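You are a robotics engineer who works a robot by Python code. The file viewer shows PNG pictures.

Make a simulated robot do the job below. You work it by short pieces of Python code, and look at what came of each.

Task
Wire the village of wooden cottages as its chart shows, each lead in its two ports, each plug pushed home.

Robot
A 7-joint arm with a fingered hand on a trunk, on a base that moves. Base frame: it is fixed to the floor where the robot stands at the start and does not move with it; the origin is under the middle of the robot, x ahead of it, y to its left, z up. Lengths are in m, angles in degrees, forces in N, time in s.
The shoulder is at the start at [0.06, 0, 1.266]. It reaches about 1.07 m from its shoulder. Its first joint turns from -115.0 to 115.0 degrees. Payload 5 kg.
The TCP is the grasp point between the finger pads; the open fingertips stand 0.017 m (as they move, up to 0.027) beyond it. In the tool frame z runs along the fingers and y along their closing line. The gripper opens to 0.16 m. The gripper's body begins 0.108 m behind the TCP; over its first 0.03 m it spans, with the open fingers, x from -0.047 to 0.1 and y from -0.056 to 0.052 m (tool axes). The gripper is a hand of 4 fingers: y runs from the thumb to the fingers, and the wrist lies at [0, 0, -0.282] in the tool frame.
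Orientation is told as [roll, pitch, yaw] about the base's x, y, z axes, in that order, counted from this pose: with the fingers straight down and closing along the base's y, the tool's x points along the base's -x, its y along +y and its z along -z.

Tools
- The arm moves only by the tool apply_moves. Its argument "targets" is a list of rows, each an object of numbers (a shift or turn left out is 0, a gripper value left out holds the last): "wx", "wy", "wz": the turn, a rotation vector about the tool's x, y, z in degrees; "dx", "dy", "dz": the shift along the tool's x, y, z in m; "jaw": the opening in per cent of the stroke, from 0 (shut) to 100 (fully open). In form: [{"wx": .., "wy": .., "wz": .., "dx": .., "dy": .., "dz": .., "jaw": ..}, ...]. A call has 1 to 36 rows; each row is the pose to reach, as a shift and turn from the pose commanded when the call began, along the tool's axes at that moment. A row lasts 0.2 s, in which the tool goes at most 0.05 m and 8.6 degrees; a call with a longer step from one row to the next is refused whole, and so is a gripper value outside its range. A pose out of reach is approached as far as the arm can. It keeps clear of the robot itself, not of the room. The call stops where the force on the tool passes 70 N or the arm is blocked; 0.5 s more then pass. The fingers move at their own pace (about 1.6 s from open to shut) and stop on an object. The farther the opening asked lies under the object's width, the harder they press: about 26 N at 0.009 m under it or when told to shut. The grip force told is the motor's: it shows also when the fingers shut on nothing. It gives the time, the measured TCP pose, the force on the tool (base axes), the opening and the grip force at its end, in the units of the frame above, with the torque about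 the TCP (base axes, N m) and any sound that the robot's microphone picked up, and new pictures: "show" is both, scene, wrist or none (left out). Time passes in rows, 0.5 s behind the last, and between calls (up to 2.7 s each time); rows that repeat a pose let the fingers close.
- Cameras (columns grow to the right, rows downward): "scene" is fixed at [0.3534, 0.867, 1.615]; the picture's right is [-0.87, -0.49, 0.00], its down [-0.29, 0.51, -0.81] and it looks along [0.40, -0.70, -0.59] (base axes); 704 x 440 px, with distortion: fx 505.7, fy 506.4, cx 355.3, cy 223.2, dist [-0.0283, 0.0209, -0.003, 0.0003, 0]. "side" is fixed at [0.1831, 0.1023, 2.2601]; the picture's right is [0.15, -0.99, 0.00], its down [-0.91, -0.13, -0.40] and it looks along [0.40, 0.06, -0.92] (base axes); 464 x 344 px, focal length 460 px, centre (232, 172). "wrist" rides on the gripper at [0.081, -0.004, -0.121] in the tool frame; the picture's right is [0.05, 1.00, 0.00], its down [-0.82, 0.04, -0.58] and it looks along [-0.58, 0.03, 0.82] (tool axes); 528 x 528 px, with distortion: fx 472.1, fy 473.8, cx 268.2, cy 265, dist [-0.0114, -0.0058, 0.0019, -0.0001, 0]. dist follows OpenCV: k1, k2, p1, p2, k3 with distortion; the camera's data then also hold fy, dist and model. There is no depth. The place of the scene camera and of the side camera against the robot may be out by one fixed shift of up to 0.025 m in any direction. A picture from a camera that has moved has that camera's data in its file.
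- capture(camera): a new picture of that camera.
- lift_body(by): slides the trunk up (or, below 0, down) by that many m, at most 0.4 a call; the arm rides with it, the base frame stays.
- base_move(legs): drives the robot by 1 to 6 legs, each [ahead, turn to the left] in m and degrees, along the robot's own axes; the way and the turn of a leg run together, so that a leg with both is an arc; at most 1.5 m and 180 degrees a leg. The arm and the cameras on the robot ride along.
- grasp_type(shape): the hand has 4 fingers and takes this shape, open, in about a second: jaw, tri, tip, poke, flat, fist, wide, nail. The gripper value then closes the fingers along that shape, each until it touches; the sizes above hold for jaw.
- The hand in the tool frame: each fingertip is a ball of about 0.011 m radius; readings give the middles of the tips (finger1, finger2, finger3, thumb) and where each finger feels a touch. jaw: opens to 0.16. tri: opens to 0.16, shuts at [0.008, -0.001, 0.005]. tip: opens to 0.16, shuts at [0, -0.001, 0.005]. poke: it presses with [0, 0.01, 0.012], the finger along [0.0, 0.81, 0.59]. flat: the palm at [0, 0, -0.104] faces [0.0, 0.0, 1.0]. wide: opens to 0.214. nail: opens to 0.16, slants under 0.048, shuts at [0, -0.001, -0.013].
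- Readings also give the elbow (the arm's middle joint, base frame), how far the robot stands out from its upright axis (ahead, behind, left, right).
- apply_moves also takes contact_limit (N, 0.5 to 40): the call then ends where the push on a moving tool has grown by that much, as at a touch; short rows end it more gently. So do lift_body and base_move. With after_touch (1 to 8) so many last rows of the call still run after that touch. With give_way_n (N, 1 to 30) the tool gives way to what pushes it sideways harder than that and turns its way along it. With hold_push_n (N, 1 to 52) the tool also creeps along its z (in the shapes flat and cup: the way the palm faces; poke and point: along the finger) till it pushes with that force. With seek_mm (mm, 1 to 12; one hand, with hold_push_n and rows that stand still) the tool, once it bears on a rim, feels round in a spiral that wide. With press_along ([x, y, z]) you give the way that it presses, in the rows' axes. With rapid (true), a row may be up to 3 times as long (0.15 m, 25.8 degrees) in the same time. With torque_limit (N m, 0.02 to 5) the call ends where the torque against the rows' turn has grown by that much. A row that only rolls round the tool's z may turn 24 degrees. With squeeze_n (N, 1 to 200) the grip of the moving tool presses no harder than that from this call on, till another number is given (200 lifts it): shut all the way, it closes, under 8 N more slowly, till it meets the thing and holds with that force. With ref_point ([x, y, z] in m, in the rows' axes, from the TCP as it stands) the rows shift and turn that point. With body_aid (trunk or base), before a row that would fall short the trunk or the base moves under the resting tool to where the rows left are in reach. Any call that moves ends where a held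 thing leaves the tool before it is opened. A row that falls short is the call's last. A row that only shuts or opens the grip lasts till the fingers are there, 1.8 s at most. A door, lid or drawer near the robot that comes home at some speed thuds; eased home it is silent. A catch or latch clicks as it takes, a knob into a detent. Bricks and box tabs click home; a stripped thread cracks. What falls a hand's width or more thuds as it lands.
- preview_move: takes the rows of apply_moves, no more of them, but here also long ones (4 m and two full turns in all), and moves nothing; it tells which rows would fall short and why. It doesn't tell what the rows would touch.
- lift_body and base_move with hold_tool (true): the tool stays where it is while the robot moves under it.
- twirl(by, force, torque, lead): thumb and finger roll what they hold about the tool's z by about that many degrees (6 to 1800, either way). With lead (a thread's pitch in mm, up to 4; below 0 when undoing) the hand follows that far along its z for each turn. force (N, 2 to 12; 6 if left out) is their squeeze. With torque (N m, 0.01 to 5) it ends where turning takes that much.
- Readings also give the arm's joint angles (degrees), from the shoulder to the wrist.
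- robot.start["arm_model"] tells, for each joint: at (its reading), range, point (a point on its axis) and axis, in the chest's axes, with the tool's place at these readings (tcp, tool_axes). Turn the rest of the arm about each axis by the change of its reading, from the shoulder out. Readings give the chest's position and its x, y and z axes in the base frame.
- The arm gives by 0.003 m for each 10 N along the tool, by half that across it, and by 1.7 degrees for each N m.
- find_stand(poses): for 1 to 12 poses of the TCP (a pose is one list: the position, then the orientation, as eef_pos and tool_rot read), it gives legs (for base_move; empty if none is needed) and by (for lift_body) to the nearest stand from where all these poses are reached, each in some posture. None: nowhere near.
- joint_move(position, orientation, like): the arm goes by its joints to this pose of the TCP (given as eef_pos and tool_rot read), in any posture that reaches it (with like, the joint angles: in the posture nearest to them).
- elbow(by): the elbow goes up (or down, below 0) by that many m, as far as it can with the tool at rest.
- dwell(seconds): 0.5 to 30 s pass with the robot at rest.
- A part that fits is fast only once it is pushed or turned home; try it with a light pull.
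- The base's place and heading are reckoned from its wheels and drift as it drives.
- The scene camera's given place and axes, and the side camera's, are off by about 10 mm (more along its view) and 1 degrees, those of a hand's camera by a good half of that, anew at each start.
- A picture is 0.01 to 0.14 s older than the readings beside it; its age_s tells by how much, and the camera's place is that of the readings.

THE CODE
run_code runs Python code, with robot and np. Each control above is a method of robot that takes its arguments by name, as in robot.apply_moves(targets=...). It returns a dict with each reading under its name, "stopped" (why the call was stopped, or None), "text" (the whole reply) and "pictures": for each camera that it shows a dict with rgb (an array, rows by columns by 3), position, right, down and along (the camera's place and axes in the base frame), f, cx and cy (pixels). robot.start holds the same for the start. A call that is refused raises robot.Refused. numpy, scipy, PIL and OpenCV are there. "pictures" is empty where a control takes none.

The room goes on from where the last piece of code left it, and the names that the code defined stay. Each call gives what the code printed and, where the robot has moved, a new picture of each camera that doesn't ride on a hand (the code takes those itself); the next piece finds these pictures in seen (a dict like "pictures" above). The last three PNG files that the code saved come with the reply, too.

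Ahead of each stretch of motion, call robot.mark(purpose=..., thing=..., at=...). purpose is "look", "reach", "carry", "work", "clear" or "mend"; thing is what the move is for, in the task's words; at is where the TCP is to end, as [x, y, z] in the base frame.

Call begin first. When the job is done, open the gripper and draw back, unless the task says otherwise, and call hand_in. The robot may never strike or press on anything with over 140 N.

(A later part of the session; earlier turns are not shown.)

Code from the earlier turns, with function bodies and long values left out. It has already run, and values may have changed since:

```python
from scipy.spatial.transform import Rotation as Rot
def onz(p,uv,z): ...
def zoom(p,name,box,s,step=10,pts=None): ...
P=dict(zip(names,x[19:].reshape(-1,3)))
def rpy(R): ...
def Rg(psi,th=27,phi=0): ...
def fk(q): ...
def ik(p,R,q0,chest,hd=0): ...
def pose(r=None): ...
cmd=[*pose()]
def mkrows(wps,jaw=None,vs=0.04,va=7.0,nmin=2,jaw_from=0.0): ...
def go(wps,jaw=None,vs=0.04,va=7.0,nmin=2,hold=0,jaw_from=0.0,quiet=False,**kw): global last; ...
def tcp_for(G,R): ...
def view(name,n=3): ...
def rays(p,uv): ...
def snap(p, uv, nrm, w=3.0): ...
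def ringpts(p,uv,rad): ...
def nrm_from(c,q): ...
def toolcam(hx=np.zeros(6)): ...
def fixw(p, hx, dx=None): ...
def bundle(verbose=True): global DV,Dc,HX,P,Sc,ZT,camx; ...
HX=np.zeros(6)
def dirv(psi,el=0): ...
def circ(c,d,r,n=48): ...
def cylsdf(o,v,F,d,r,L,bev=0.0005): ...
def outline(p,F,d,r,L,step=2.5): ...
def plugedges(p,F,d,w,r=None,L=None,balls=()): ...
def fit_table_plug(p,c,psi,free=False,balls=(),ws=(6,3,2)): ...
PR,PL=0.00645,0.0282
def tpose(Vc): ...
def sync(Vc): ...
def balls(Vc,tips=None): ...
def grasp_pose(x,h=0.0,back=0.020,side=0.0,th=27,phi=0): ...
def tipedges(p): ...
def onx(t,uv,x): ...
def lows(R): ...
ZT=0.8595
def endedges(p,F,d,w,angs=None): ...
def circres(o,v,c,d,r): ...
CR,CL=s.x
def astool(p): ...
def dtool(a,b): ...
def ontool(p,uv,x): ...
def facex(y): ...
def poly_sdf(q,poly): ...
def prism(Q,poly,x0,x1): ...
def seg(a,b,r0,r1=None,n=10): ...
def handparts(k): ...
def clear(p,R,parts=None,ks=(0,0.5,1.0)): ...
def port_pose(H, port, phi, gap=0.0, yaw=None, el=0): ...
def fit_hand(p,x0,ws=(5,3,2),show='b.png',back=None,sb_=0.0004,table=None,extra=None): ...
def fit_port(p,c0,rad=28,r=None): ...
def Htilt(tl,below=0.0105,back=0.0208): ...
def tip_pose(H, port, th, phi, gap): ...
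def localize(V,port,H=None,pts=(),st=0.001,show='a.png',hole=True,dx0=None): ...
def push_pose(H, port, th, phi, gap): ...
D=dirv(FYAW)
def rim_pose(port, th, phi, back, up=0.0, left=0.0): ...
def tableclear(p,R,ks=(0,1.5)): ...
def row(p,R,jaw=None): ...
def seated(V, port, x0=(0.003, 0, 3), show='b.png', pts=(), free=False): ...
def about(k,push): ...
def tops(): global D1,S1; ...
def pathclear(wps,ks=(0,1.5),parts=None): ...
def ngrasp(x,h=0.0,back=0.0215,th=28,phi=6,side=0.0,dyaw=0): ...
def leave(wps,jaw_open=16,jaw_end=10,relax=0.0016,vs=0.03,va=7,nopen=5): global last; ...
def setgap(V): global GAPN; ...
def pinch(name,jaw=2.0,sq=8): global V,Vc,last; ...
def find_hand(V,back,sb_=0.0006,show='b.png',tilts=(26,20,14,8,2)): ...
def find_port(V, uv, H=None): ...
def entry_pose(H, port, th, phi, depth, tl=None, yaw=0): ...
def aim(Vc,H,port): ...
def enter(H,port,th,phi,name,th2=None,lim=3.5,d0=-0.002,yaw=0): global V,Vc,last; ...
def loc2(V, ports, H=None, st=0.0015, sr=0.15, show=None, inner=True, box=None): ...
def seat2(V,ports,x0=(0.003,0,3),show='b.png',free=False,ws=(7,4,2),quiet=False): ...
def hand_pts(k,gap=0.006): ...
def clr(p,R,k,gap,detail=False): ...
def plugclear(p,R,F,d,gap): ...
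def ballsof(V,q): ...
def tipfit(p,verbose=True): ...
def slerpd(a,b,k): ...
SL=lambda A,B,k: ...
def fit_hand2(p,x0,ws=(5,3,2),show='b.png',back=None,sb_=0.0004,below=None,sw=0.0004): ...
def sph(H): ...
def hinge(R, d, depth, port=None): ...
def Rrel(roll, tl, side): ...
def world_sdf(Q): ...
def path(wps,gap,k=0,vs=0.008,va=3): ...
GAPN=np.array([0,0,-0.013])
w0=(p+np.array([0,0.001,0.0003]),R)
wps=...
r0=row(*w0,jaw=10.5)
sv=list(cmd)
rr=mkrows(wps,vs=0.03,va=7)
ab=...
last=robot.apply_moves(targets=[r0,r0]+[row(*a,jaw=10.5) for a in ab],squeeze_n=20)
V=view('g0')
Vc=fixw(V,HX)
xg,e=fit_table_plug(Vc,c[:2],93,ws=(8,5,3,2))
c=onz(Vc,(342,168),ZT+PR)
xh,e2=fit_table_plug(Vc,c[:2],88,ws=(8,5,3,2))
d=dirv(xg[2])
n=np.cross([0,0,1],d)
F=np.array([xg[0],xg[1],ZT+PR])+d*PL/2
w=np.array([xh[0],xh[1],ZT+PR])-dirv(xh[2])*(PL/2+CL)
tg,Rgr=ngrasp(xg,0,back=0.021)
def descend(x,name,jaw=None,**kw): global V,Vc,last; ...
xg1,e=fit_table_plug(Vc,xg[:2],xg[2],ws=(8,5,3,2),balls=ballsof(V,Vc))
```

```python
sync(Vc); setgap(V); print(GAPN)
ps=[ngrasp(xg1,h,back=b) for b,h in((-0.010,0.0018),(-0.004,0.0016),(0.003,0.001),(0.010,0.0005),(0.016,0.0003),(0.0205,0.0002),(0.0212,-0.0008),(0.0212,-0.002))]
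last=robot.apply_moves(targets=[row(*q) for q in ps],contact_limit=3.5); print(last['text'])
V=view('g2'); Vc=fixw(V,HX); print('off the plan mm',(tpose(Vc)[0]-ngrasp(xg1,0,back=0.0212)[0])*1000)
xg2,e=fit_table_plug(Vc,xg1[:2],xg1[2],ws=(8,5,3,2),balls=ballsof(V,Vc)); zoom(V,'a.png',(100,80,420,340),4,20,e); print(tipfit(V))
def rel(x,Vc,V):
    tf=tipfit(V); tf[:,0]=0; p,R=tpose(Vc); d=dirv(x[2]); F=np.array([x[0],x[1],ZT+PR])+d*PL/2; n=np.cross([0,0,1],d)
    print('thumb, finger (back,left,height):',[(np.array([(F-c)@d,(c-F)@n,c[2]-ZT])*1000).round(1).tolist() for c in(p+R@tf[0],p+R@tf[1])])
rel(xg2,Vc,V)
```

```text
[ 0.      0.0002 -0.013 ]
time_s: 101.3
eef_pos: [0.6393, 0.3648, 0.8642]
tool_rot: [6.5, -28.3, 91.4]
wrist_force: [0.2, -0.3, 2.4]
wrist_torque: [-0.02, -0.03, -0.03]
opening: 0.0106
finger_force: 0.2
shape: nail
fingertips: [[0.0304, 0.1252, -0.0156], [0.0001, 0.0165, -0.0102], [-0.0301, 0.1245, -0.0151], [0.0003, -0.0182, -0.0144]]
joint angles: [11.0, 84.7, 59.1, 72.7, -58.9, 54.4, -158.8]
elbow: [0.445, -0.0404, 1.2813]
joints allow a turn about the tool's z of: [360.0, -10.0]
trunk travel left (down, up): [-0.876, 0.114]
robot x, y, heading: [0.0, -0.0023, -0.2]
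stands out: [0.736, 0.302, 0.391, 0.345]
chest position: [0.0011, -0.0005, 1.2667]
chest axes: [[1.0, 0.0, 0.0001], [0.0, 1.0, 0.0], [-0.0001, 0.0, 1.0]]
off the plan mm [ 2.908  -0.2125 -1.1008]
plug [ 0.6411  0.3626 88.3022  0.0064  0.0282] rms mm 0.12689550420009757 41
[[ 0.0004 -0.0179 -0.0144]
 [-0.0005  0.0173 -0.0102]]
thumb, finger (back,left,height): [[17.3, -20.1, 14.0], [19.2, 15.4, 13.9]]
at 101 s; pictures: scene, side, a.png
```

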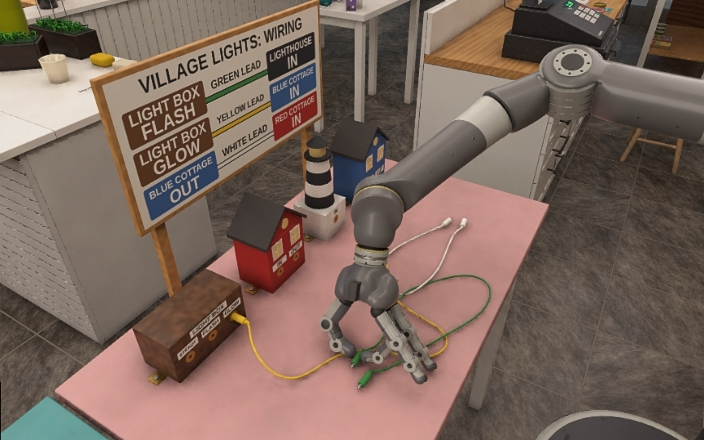

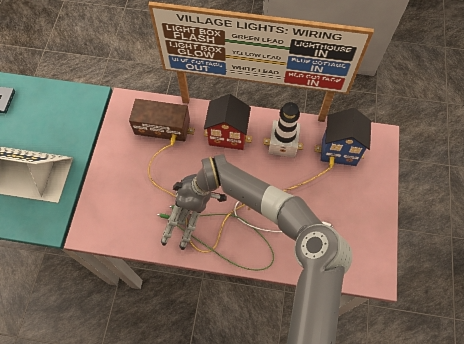

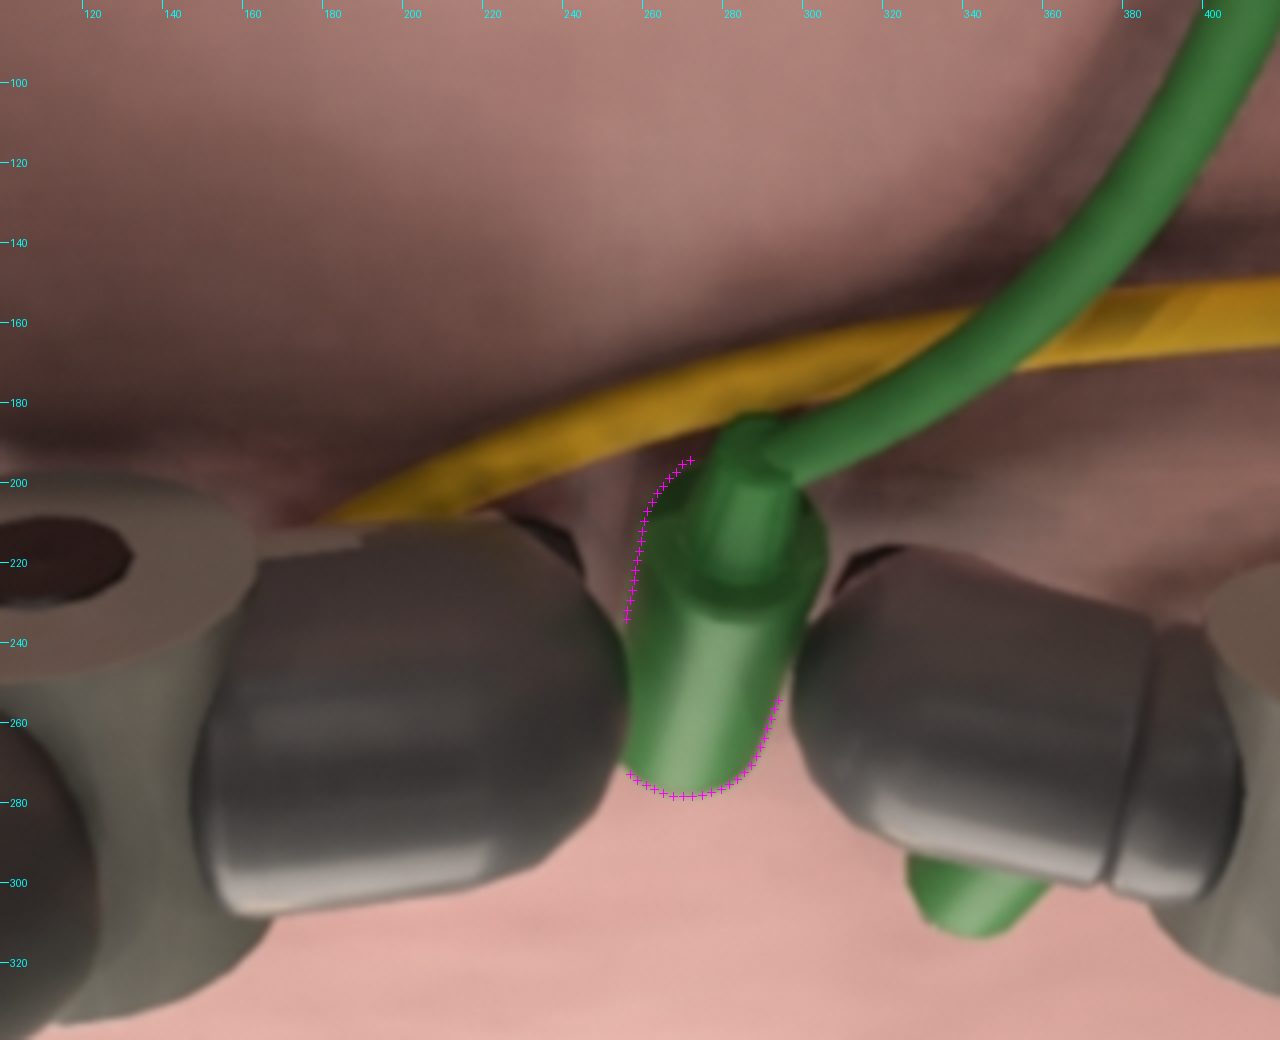

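```python
sync(Vc); dn=list(map(float,cmd[1].T@np.array([0,0,-1.])))
d=dirv(94); r1=row(cmd[0]-d*0.0018+np.cross([0,0,1],d)*0.001,cmd[1])
last=robot.apply_moves(targets=[r1,dict(r1,jaw=0),dict(r1,jaw=0)],squeeze_n=20,hold_push_n=5,press_along=dn); print(last['text'])
V=view('g3'); Vc=fixw(V,HX); sync(Vc); p,R=tpose(Vc); print(p,tipfit(V))
Hg=fit_hand(V,Htilt(28,0.009,0.020),ws=(7,5,3,2),table=(p,R),show='b.png')
```

```text
time_s: 102.8
eef_pos: [0.6379, 0.3629, 0.8646]
tool_rot: [6.9, -28.0, 91.3]
wrist_force: [-0.3, 1.3, 6.6]
mean force: [0.99, 1.16, 5.02]
wrist_torque: [-0.17, 0.4, 0.05]
opening: 0.0032
finger_force: 20.6
shape: nail
fingertips: [[0.0296, 0.1151, -0.0066], [0.0008, 0.0116, -0.011], [-0.0298, 0.1105, -0.0028], [0.0, -0.0159, -0.0128]]
touch: [[0.0344, 0.1153, -0.0002], [-0.0019, 0.0051, -0.0022], -, [-0.0016, -0.008, -0.0021]]
joint angles: [11.1, 84.7, 59.1, 72.7, -58.8, 54.9, -159.0]
elbow: [0.4449, -0.0418, 1.2852]
joints allow a turn about the tool's z of: [360.0, -10.0]
trunk travel left (down, up): [-0.876, 0.114]
robot x, y, heading: [0.0, -0.0023, -0.2]
stands out: [0.737, 0.302, 0.395, 0.345]
chest position: [-0.0002, 0.0, 1.2666]
chest axes: [[1.0, 0.0, 0.0002], [0.0, 1.0, 0.0001], [-0.0002, -0.0001, 1.0]]
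[0.6395 0.3628 0.8647] [[ 0.0004 -0.0159 -0.0128]
 [-0.0002  0.0136 -0.011 ]]
held [-0.0159 -0.0011  0.0068 27.1074 -1.1075] n 25 11 rms 0.79 back 23.1 below 10.2
at 103 s; pictures: scene, side, b.png
```

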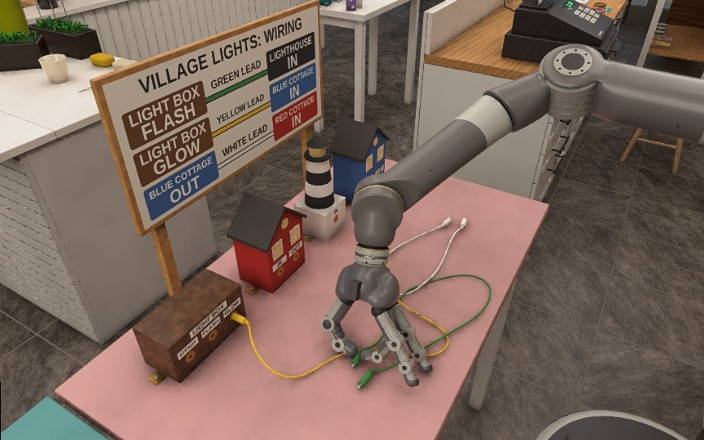

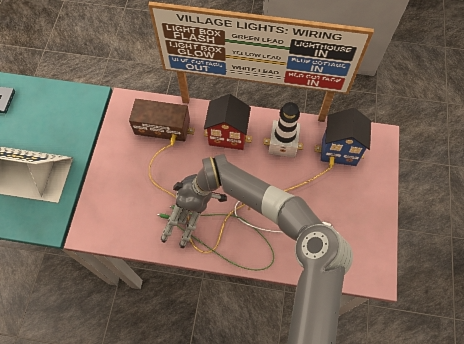

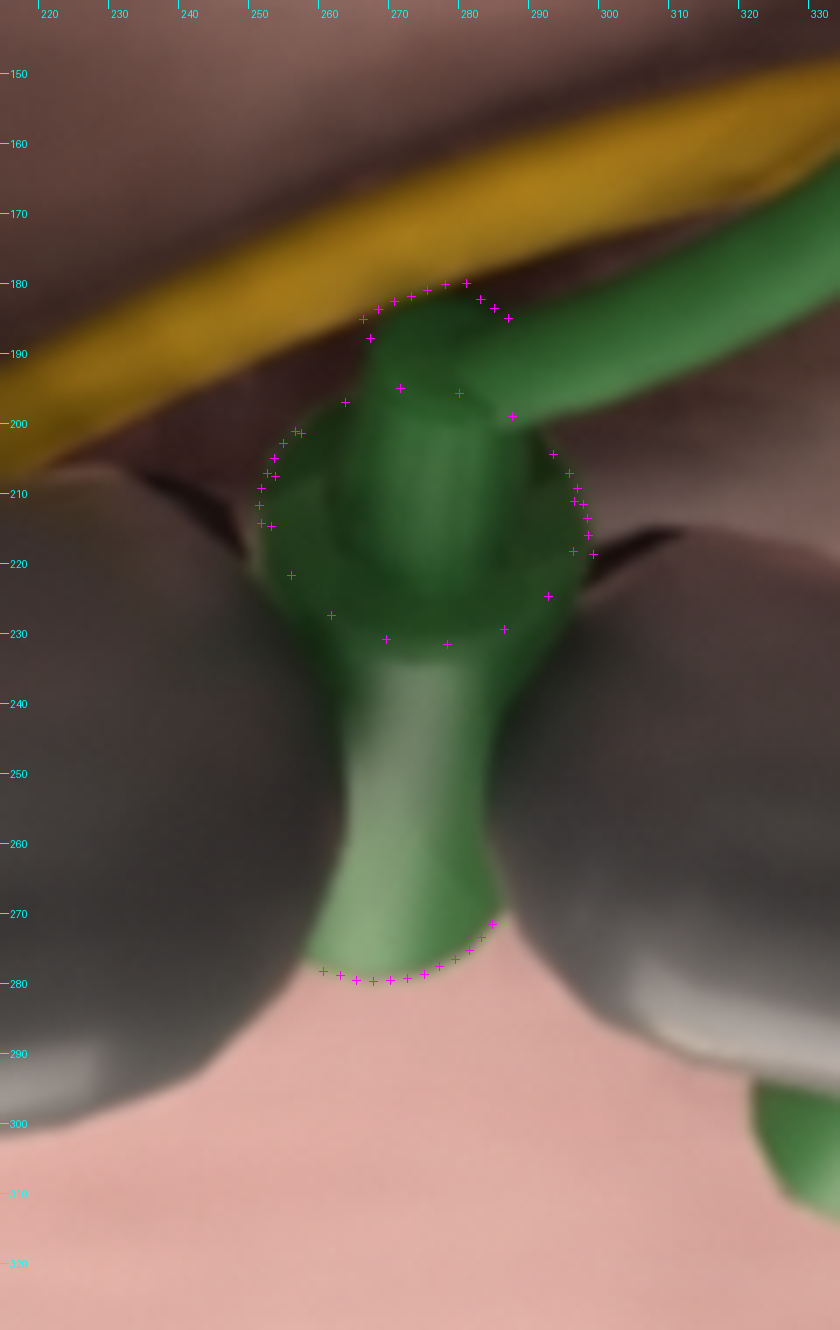

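```python
LI=np.array(P['LIN'])
robot.mark(purpose='carry',thing='green lead plug to lighthouse IN',at=[float(v) for v in LI-D*0.03])
p0,Ra=cmd
go([(p0+[0.001,-0.001,0.010],Ra),(p0+[0.006,-0.008,0.026],Rg(88,28,10))],vs=0.01,va=4)
V=view('g4'); Hg=fit_hand2(V,Htilt(27,0.0088,0.0203),ws=(7,5,3,2),back=0.0203,show='b.png'); print(tipfit(V))
```

```text
4 rows time_s: 104.1
eef_pos: [0.6443, 0.355, 0.8888]
tool_rot: [10.8, -27.5, 82.6]
wrist_force: [0.0, -0.1, 0.0]
wrist_torque: [0.03, 0.02, 0.03]
opening: 0.0022
finger_force: 8.9
shape: nail
fingertips: [[0.0293, 0.1028, 0.0024], [-0.0004, 0.0132, -0.0106], [-0.0302, 0.0969, 0.0034], [0.0, -0.0159, -0.0128]]
touch: [-, [-0.0002, 0.0047, -0.0036], -, [0.0, -0.0067, -0.0026]]
joint angles: [12.4, 82.1, 59.2, 73.9, -56.5, 55.8, -152.9]
elbow: [0.4395, -0.0482, 1.299]
joints allow a turn about the tool's z of: [360.0, -20.0]
trunk travel left (down, up): [-0.876, 0.114]
robot x, y, heading: [0.0, -0.0023, -0.2]
stands out: [0.742, 0.302, 0.402, 0.345]
chest position: [0.0002, 0.0003, 1.2666]
chest axes: [[1.0, 0.0, -0.0001], [0.0, 1.0, -0.0001], [0.0001, 0.0001, 1.0]]
err mm [-1.1644  0.2401 -1.8543]
held [-0.0139 -0.001   0.0044 27.9095 -1.3843] dr -0.13 n 22 11 rms 0.31 back 20.4 below 8.7
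[[ 0.0006 -0.0156 -0.0128]
 [ 0.      0.0138 -0.0106]]
at 104 s; pictures: scene, side, b.png
```

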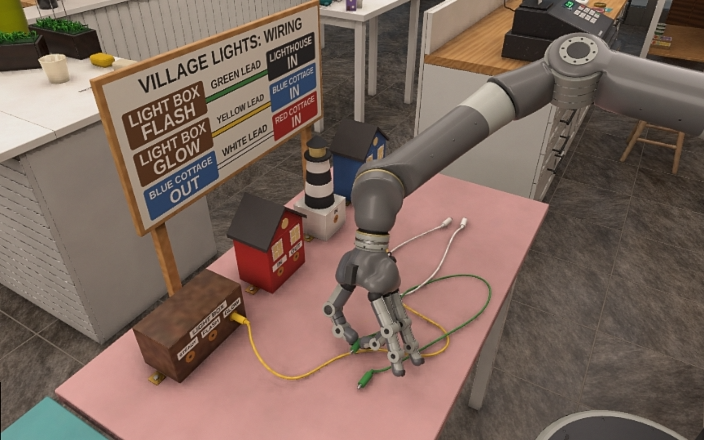

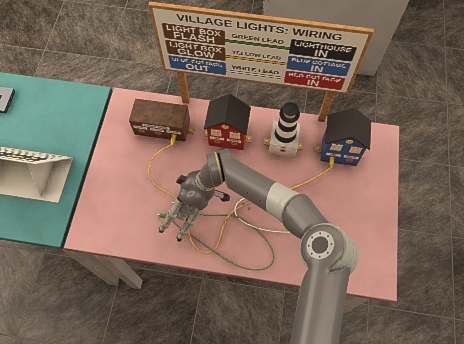

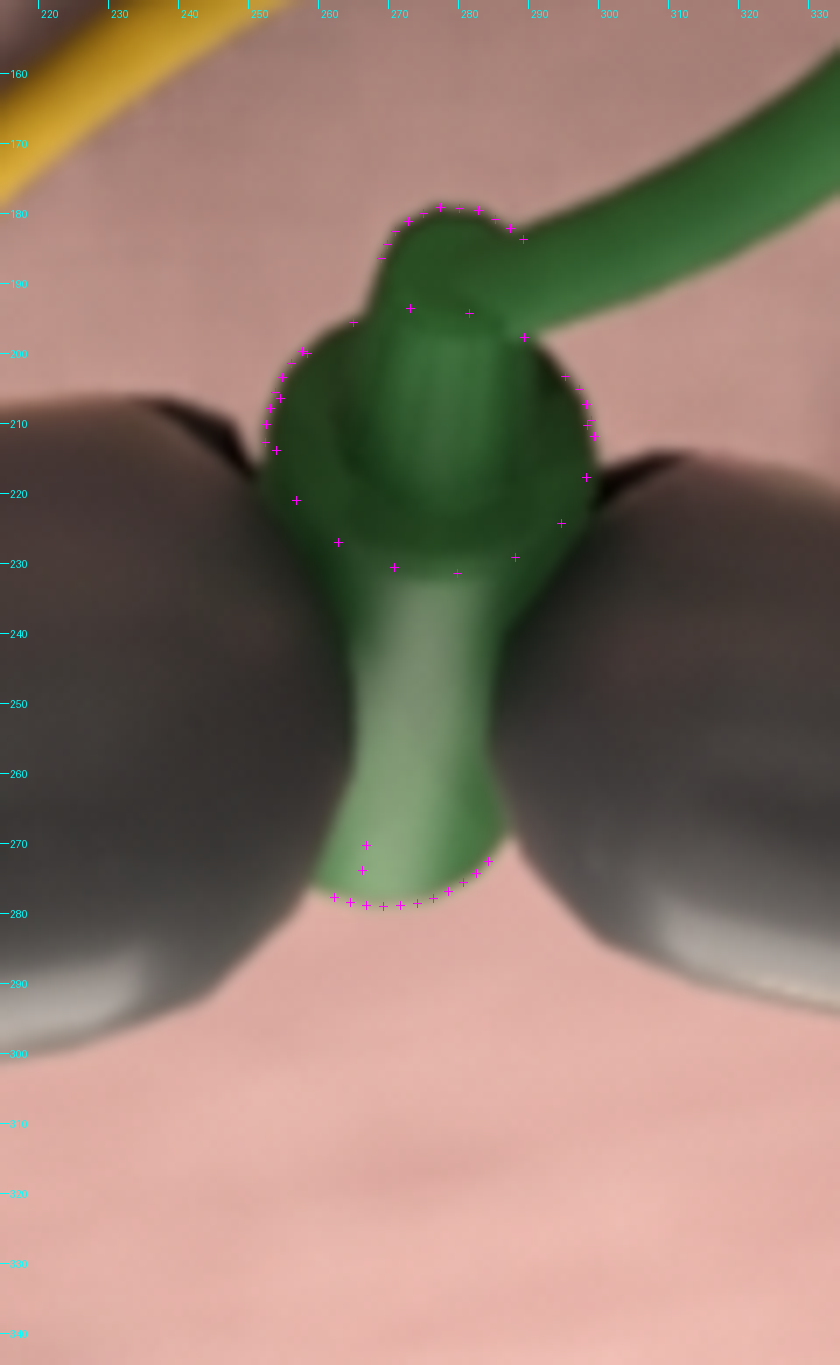

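```python
Vc=fixw(V,HX); sync(Vc)
pe,Re=entry_pose(Hg,LI,27,20,-0.014)
print(clr(*entry_pose(Hg,LI,26,20,0.005,tl=26),1.5,0.006,True),clr(*entry_pose(Hg,LI,26,20,0.005,tl=26),0,0.016,True))
wps=[(np.array([0.685,0.29,0.905]),Rg(62,28,14)),(np.array([0.755,0.15,0.908]),Rg(24,28,17)),(pe+[-0.022,0.012,0.003],Rg(5,27,20)),(pe+[0,0,0.0005],Re)]
print(min(path(wps,0.006,1.5,0.02,5),key=lambda t:t[1]))
go(wps,vs=0.035,va=7)
V=view('g5'); Hg5=fit_hand2(V,Hg,ws=(7,5,3,2),back=0.0203,show='b.png'); zoom(V,'a.png',(150,150,400,400),4,20)
```

```text
[('th-lh', 11.4), ('f2-lh', 12.8), ('f3-lh', 22.1), ('f2-tower', 24.4)] [('f3-redroof', 10.8), ('f3-red', 11.3), ('th-lh', 11.3), ('f2-lh', 12.9)]
('f1-table', 15.7)
15 rows time_s: 107.6
eef_pos: [0.8326, 0.051, 0.8983]
tool_rot: [22.2, -25.6, -9.4]
wrist_force: [-0.1, -0.8, -0.6]
wrist_torque: [0.0, -0.03, 0.01]
opening: 0.0013
finger_force: 8.7
shape: nail
fingertips: [[0.0303, 0.1021, 0.0017], [0.0007, 0.0118, -0.0111], [-0.03, 0.0937, 0.0043], [0.0, -0.0159, -0.0128]]
touch: [-, [-0.0022, 0.0048, -0.0023], -, [-0.0021, -0.0072, -0.0018]]
joint angles: [26.4, 70.4, 38.2, 77.0, -38.9, 20.0, -79.0]
elbow: [0.4074, -0.1445, 1.3689]
joints allow a turn about the tool's z of: [330.0, -110.0]
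trunk travel left (down, up): [-0.876, 0.114]
robot x, y, heading: [0.0, -0.0023, -0.2]
stands out: [0.877, 0.302, 0.345, 0.345]
chest position: [0.0003, 0.0001, 1.2669]
chest axes: [[1.0, 0.0, -0.0002], [0.0, 1.0, 0.0001], [0.0002, -0.0001, 1.0]]
err mm [-2.1576 -2.1392  0.6357]
held [-0.0145 -0.001   0.0041 25.521  -1.4361] dr -0.16 n 23 11 rms 0.44 back 20.4 below 9.0
at 108 s; pictures: scene, side, b.png, a.png
```

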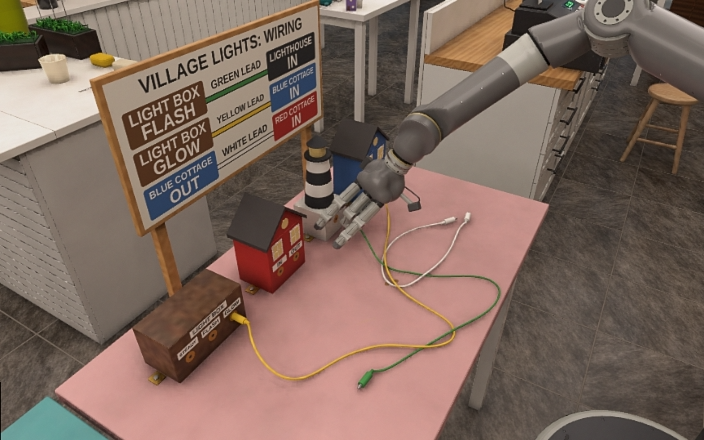

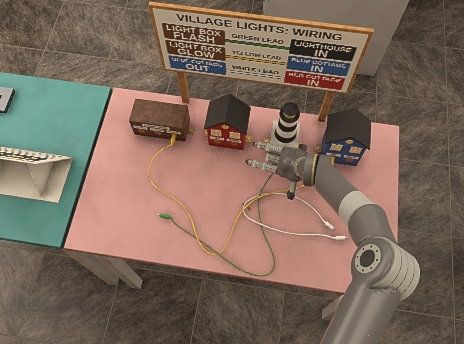

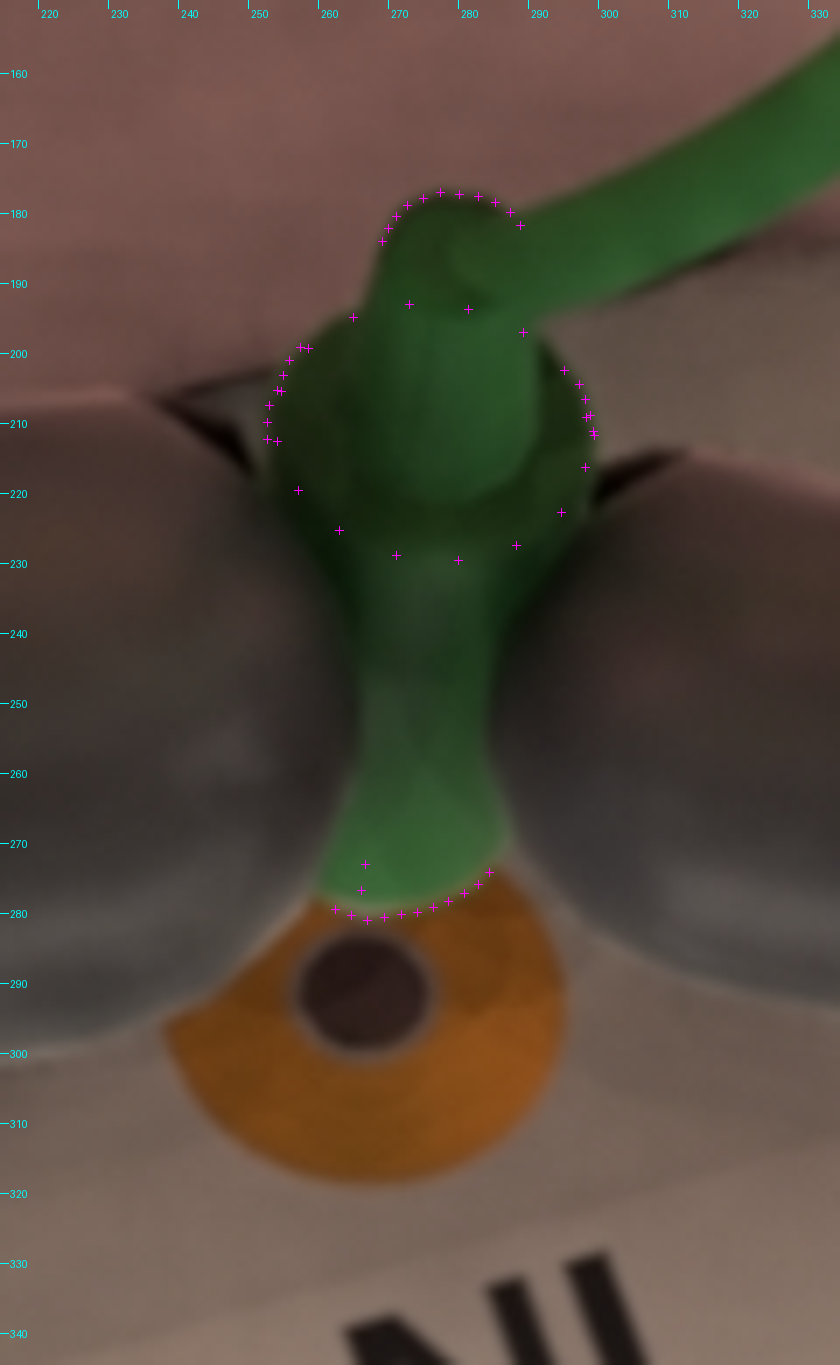

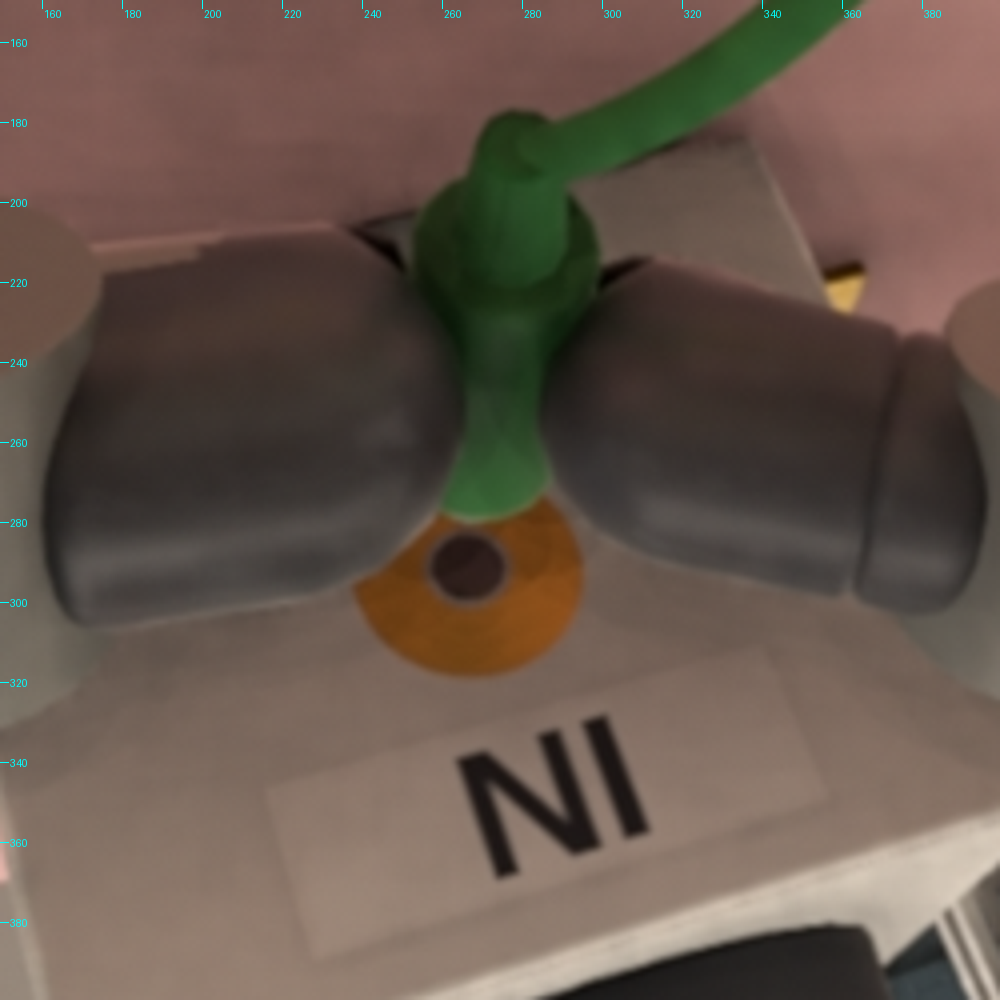

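```python
def chroma(V,kind='g'):
    q=dict(V); im=V['rgb'].astype(float)+6
    g=(im[...,1]-im[...,0])/(im[...,1]+im[...,0]); q['rgb']=np.repeat(np.clip(128+g*330,0,255)[...,None],3,2).astype(np.uint8); return q
def mixed(V):
    # luminance edges, but colour edges near the plug's front
    q=dict(V); c=chroma(V)['rgb']; im=V['rgb'].copy(); im[268:295,250:295]=c[268:295,250:295]; q['rgb']=im; return q
_tf={}
Hg5=fit_hand2(mixed(V),Hg,ws=(4,3,2),back=0.0203,show='b.png')
print('port',find_port(V,(266.5,291.5),Hg5),LI)
q=loc2(V,[LI],Hg5,show='a.png'); aim(q,Hg5,LI)
```

```text
held [-0.0144 -0.0009  0.0043 25.92   -1.1384] dr -0.15 n 22 11 rms 0.4 back 20.4 below 9.1
view shift mm [-1.29 -0.23  0.56] [-0. -0.  0.] n 23 rms 0.07 []
port [0.8724 0.0513 0.9008] [0.8722 0.0513 0.899 ]
view shift mm [-0.79 -0.12 -1.53] [0. 0. 0.] n [37] rms 0.12
pin tip - port (in, left, up) mm [-15.19  -1.31   0.96] yaw off -0.2 elev 1.1
at 108 s; pictures: b.png, a.png
```

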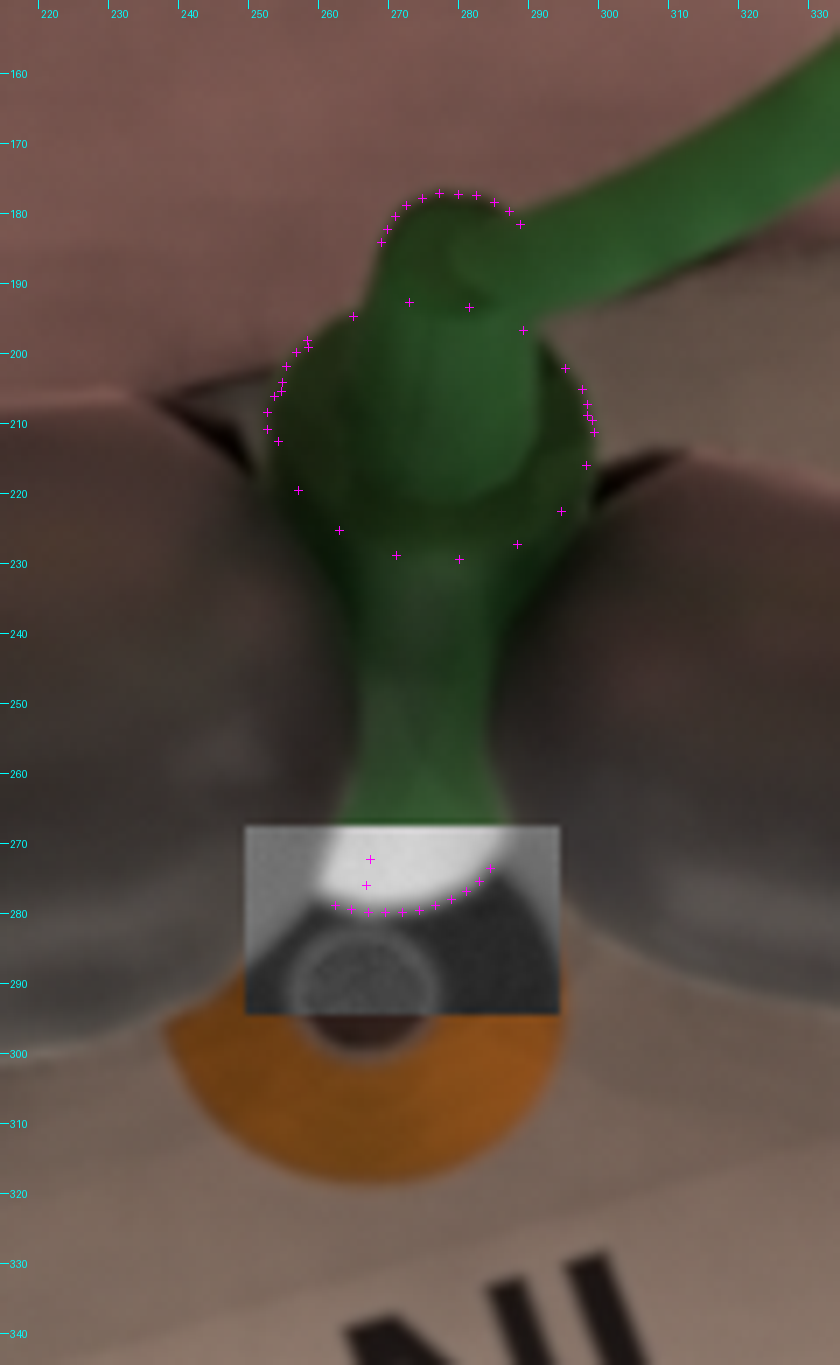

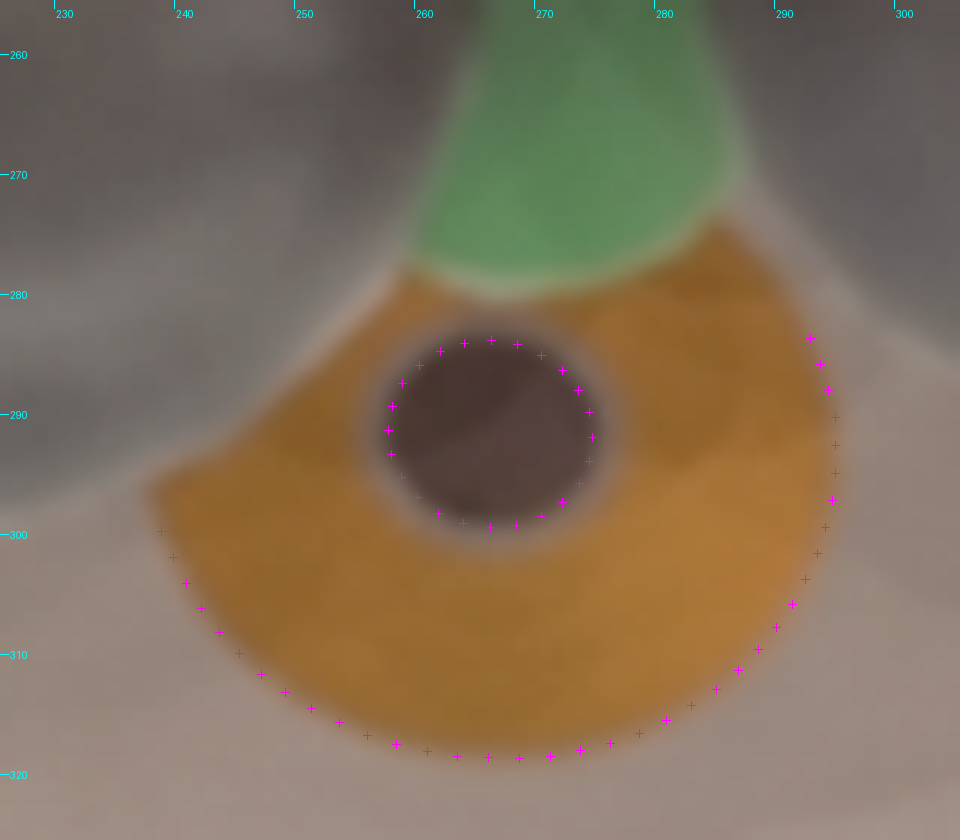

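```python
LI=np.array([0.8722,0.0513,0.8993]); q=loc2(V,[LI],Hg5,st=0.001); sync(q)
robot.mark(purpose='work',thing='green plug into lighthouse IN',at=[float(v) for v in entry_pose(Hg5,LI,25.5,20,0.004)[0]])
go([entry_pose(Hg5,LI,25.5,20,-0.0025,tl=25.5)],vs=0.006)
V=view('g6'); Hg6=fit_hand2(mixed(V),Hg5,ws=(4,3,2),back=0.0203,show=None); q=loc2(V,[LI],Hg6,st=0.001,show='a.png'); aim(q,Hg6,LI)
```

```text
view shift mm [-0.63 -0.04 -1.32] [-0. -0.  0.] n [37] rms 0.13
3 rows time_s: 108.7
eef_pos: [0.8467, 0.054, 0.8966]
tool_rot: [21.9, -24.3, -9.2]
wrist_force: [-0.2, -0.3, 0.2]
wrist_torque: [0.0, -0.02, -0.02]
opening: 0.0018
finger_force: 9.0
shape: nail
fingertips: [[0.0303, 0.1021, 0.0017], [0.0007, 0.0118, -0.0111], [-0.0308, 0.0937, 0.0053], [0.0, -0.0159, -0.0128]]
touch: [-, [-0.0014, 0.0054, -0.0023], -, [-0.0011, -0.0072, -0.002]]
joint angles: [25.4, 72.2, 39.2, 72.4, -39.2, 24.7, -81.5]
elbow: [0.4118, -0.1403, 1.3527]
joints allow a turn about the tool's z of: [330.0, -100.0]
trunk travel left (down, up): [-0.876, 0.114]
robot x, y, heading: [0.0, -0.0023, -0.2]
stands out: [0.89, 0.302, 0.345, 0.345]
chest position: [0.0001, 0.0003, 1.2669]
chest axes: [[1.0, 0.0, -0.0001], [0.0, 1.0, -0.0001], [0.0001, 0.0001, 1.0]]
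err mm [ 0.8207  0.9724 -0.5651]
held [-0.0149 -0.0013  0.0038 24.3088 -2.0417] dr -0.14 n 24 10 rms 0.44 back 20.4 below 9.0
view shift mm [-0.06  0.73 -0.04] [ 0.  0. -0.] n [25] rms 0.13
pin tip - port (in, left, up) mm [-3.09 -0.86  1.  ] yaw off -1.4 elev 1.0
at 109 s; pictures: scene, side, a.png
```

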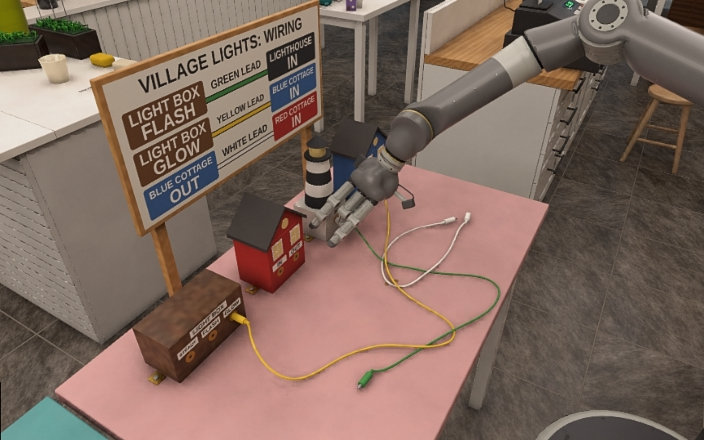

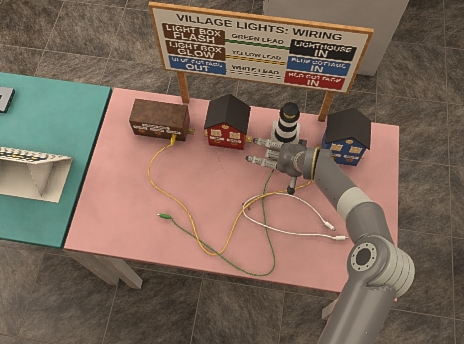

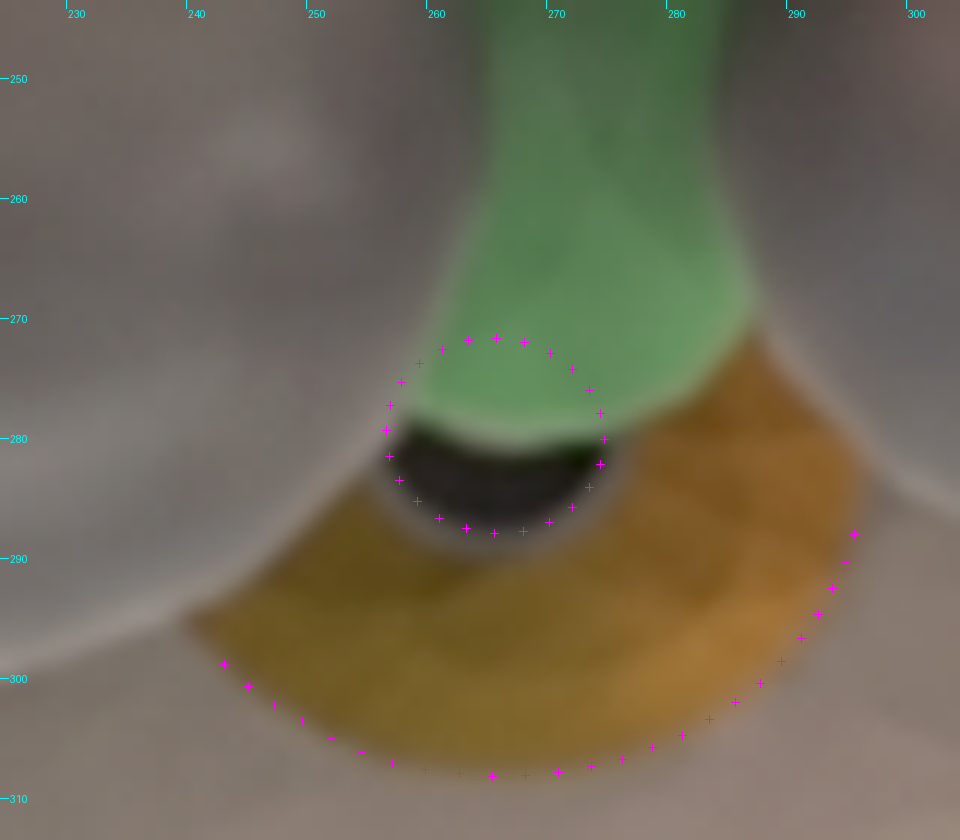

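```python
sync(q)
def feed(H,port,phi,deps,th=None,dtl=-0.5,lim=5.5,yaw=0,name='f',**kw):
    global last,V
    tl=H[3]+dtl; th=tl if th is None else th
    ps=[entry_pose(H,port,th,phi,d_,tl=tl,yaw=yaw) for d_ in deps]
    last=robot.apply_moves(targets=[row(*q_) for q_ in ps],contact_limit=lim,**kw); print(last['text'])
    if not last['stopped']: cmd[:]=ps[-1]
    V=view(name); return ps
ps=feed(Hg6,LI,20,(-0.0015,0.0005,0.0025,0.0045,0.0062),name='g7')
Hg7=fit_hand2(mixed(V),Hg6,ws=(6,4,3,2),back=0.0203,sb_=0.003,below=0.009,sw=0.0005,show='b.png'); q=loc2(V,[LI],Hg7,st=0.001,show='a.png'); aim(q,Hg7,LI)
```

```text
time_s: 110.4
eef_pos: [0.8516, 0.0527, 0.8976]
tool_rot: [21.7, -22.7, -7.3]
wrist_force: [1.0, -2.1, 0.6]
wrist_torque: [0.02, 0.03, -0.07]
opening: 0.0013
finger_force: 20.0
shape: nail
fingertips: [[0.0303, 0.1021, 0.0017], [0.0007, 0.0118, -0.0111], [-0.0291, 0.0942, 0.0042], [0.0, -0.0159, -0.0128]]
touch: [-, [0.0004, 0.0054, -0.0021], -, [-0.0015, -0.0083, -0.001]]
joint angles: [25.3, 74.4, 41.1, 68.0, -39.7, 30.5, -86.7]
elbow: [0.4144, -0.1395, 1.3391]
joints allow a turn about the tool's z of: [320.0, -100.0]
trunk travel left (down, up): [-0.876, 0.114]
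robot x, y, heading: [0.0001, -0.0023, -0.2]
stands out: [0.894, 0.302, 0.345, 0.345]
chest position: [0.0002, 0.0001, 1.2669]
chest axes: [[1.0, -0.0001, -0.0001], [0.0001, 1.0, 0.0001], [0.0001, -0.0001, 1.0]]
stopped in row 5: the force on the tool changed by as much as was asked; the commanded pose now lies on the row's line, as far along as the tool got
held [-0.0136 -0.0005  0.0029 23.119   1.1013] dr -0.07 n 26 10 rms 1.23 back 18.6 below 9.1
view shift mm [-0.1   0.77  0.11] [-0. -0. -0.] n [23] rms 0.14
pin tip - port (in, left, up) mm [ 1.25  0.66 -0.06] yaw off 2.9 elev 1.5
at 110 s; pictures: scene, side, b.png, a.png
```

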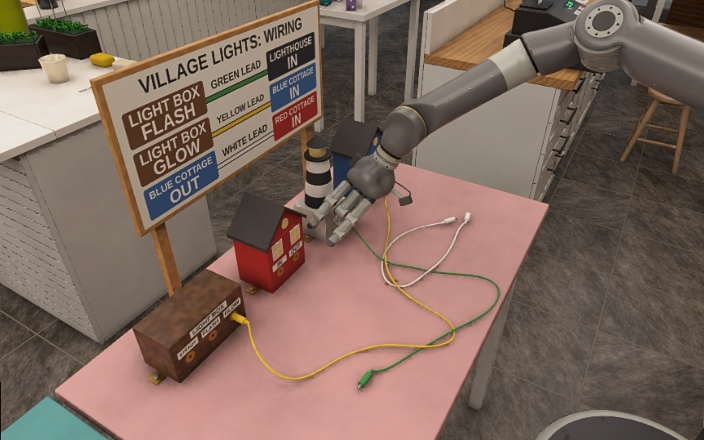

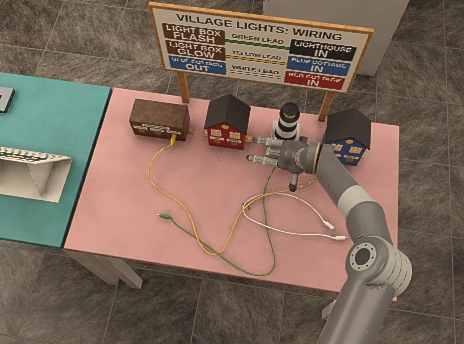

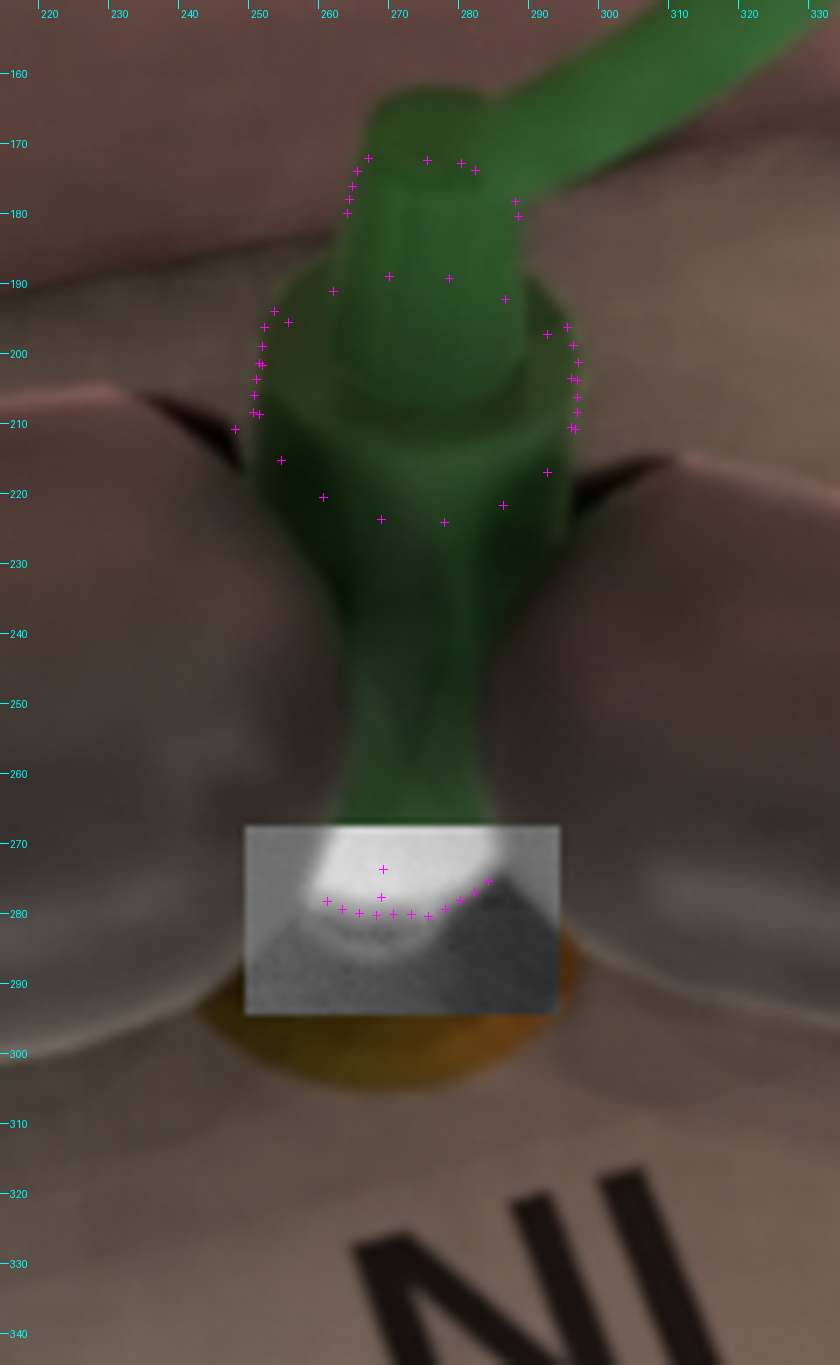

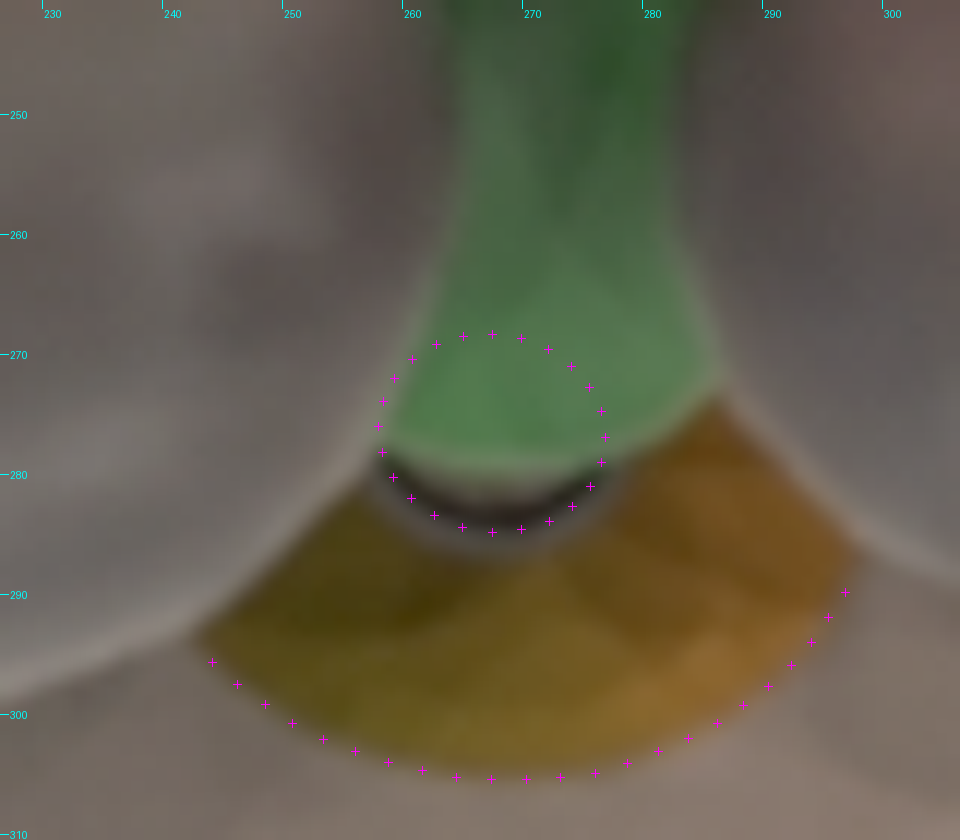

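```python
h0=Htilt(16,0.0098,0.018); h0[1]=-0.0008; h0[4]=0
Hg7=fit_hand2(mixed(V),h0,ws=(6,4,3,2),back=0.019,sb_=0.003,below=0.0098,sw=0.0005,show='b.png'); q=loc2(V,[LI],Hg7,st=0.001); aim(q,Hg7,LI)
q7,x7,H7=seat2(mixed(V) if 0 else V,[LI],(0.002,-1,7),show='a.png')
```

```text
held [-0.0138 -0.0011  0.0017 16.0935 -0.2847] dr -0.25 n 31 10 rms 0.73 back 17.3 below 10.1
view shift mm [-0.1   0.77  0.11] [-0. -0. -0.] n [23] rms 0.14
pin tip - port (in, left, up) mm [ 0.96 -0.85  1.8 ] yaw off -0.9 elev 7.6
view shift mm [-0.12  0.77  0.12] [-0. -0. -0.] n [23] rms 0.14
pin in mm 5.41 yaw -2.5 elev 10.9 off [-0. -0.] n 29 11 rms 0.75 pads at [-26.4  -3.4   7.9] gap 4.9 | in hand tilt 12.4 side -0.6 back 20.6 below 14.6
at 110 s; pictures: b.png, a.png
```

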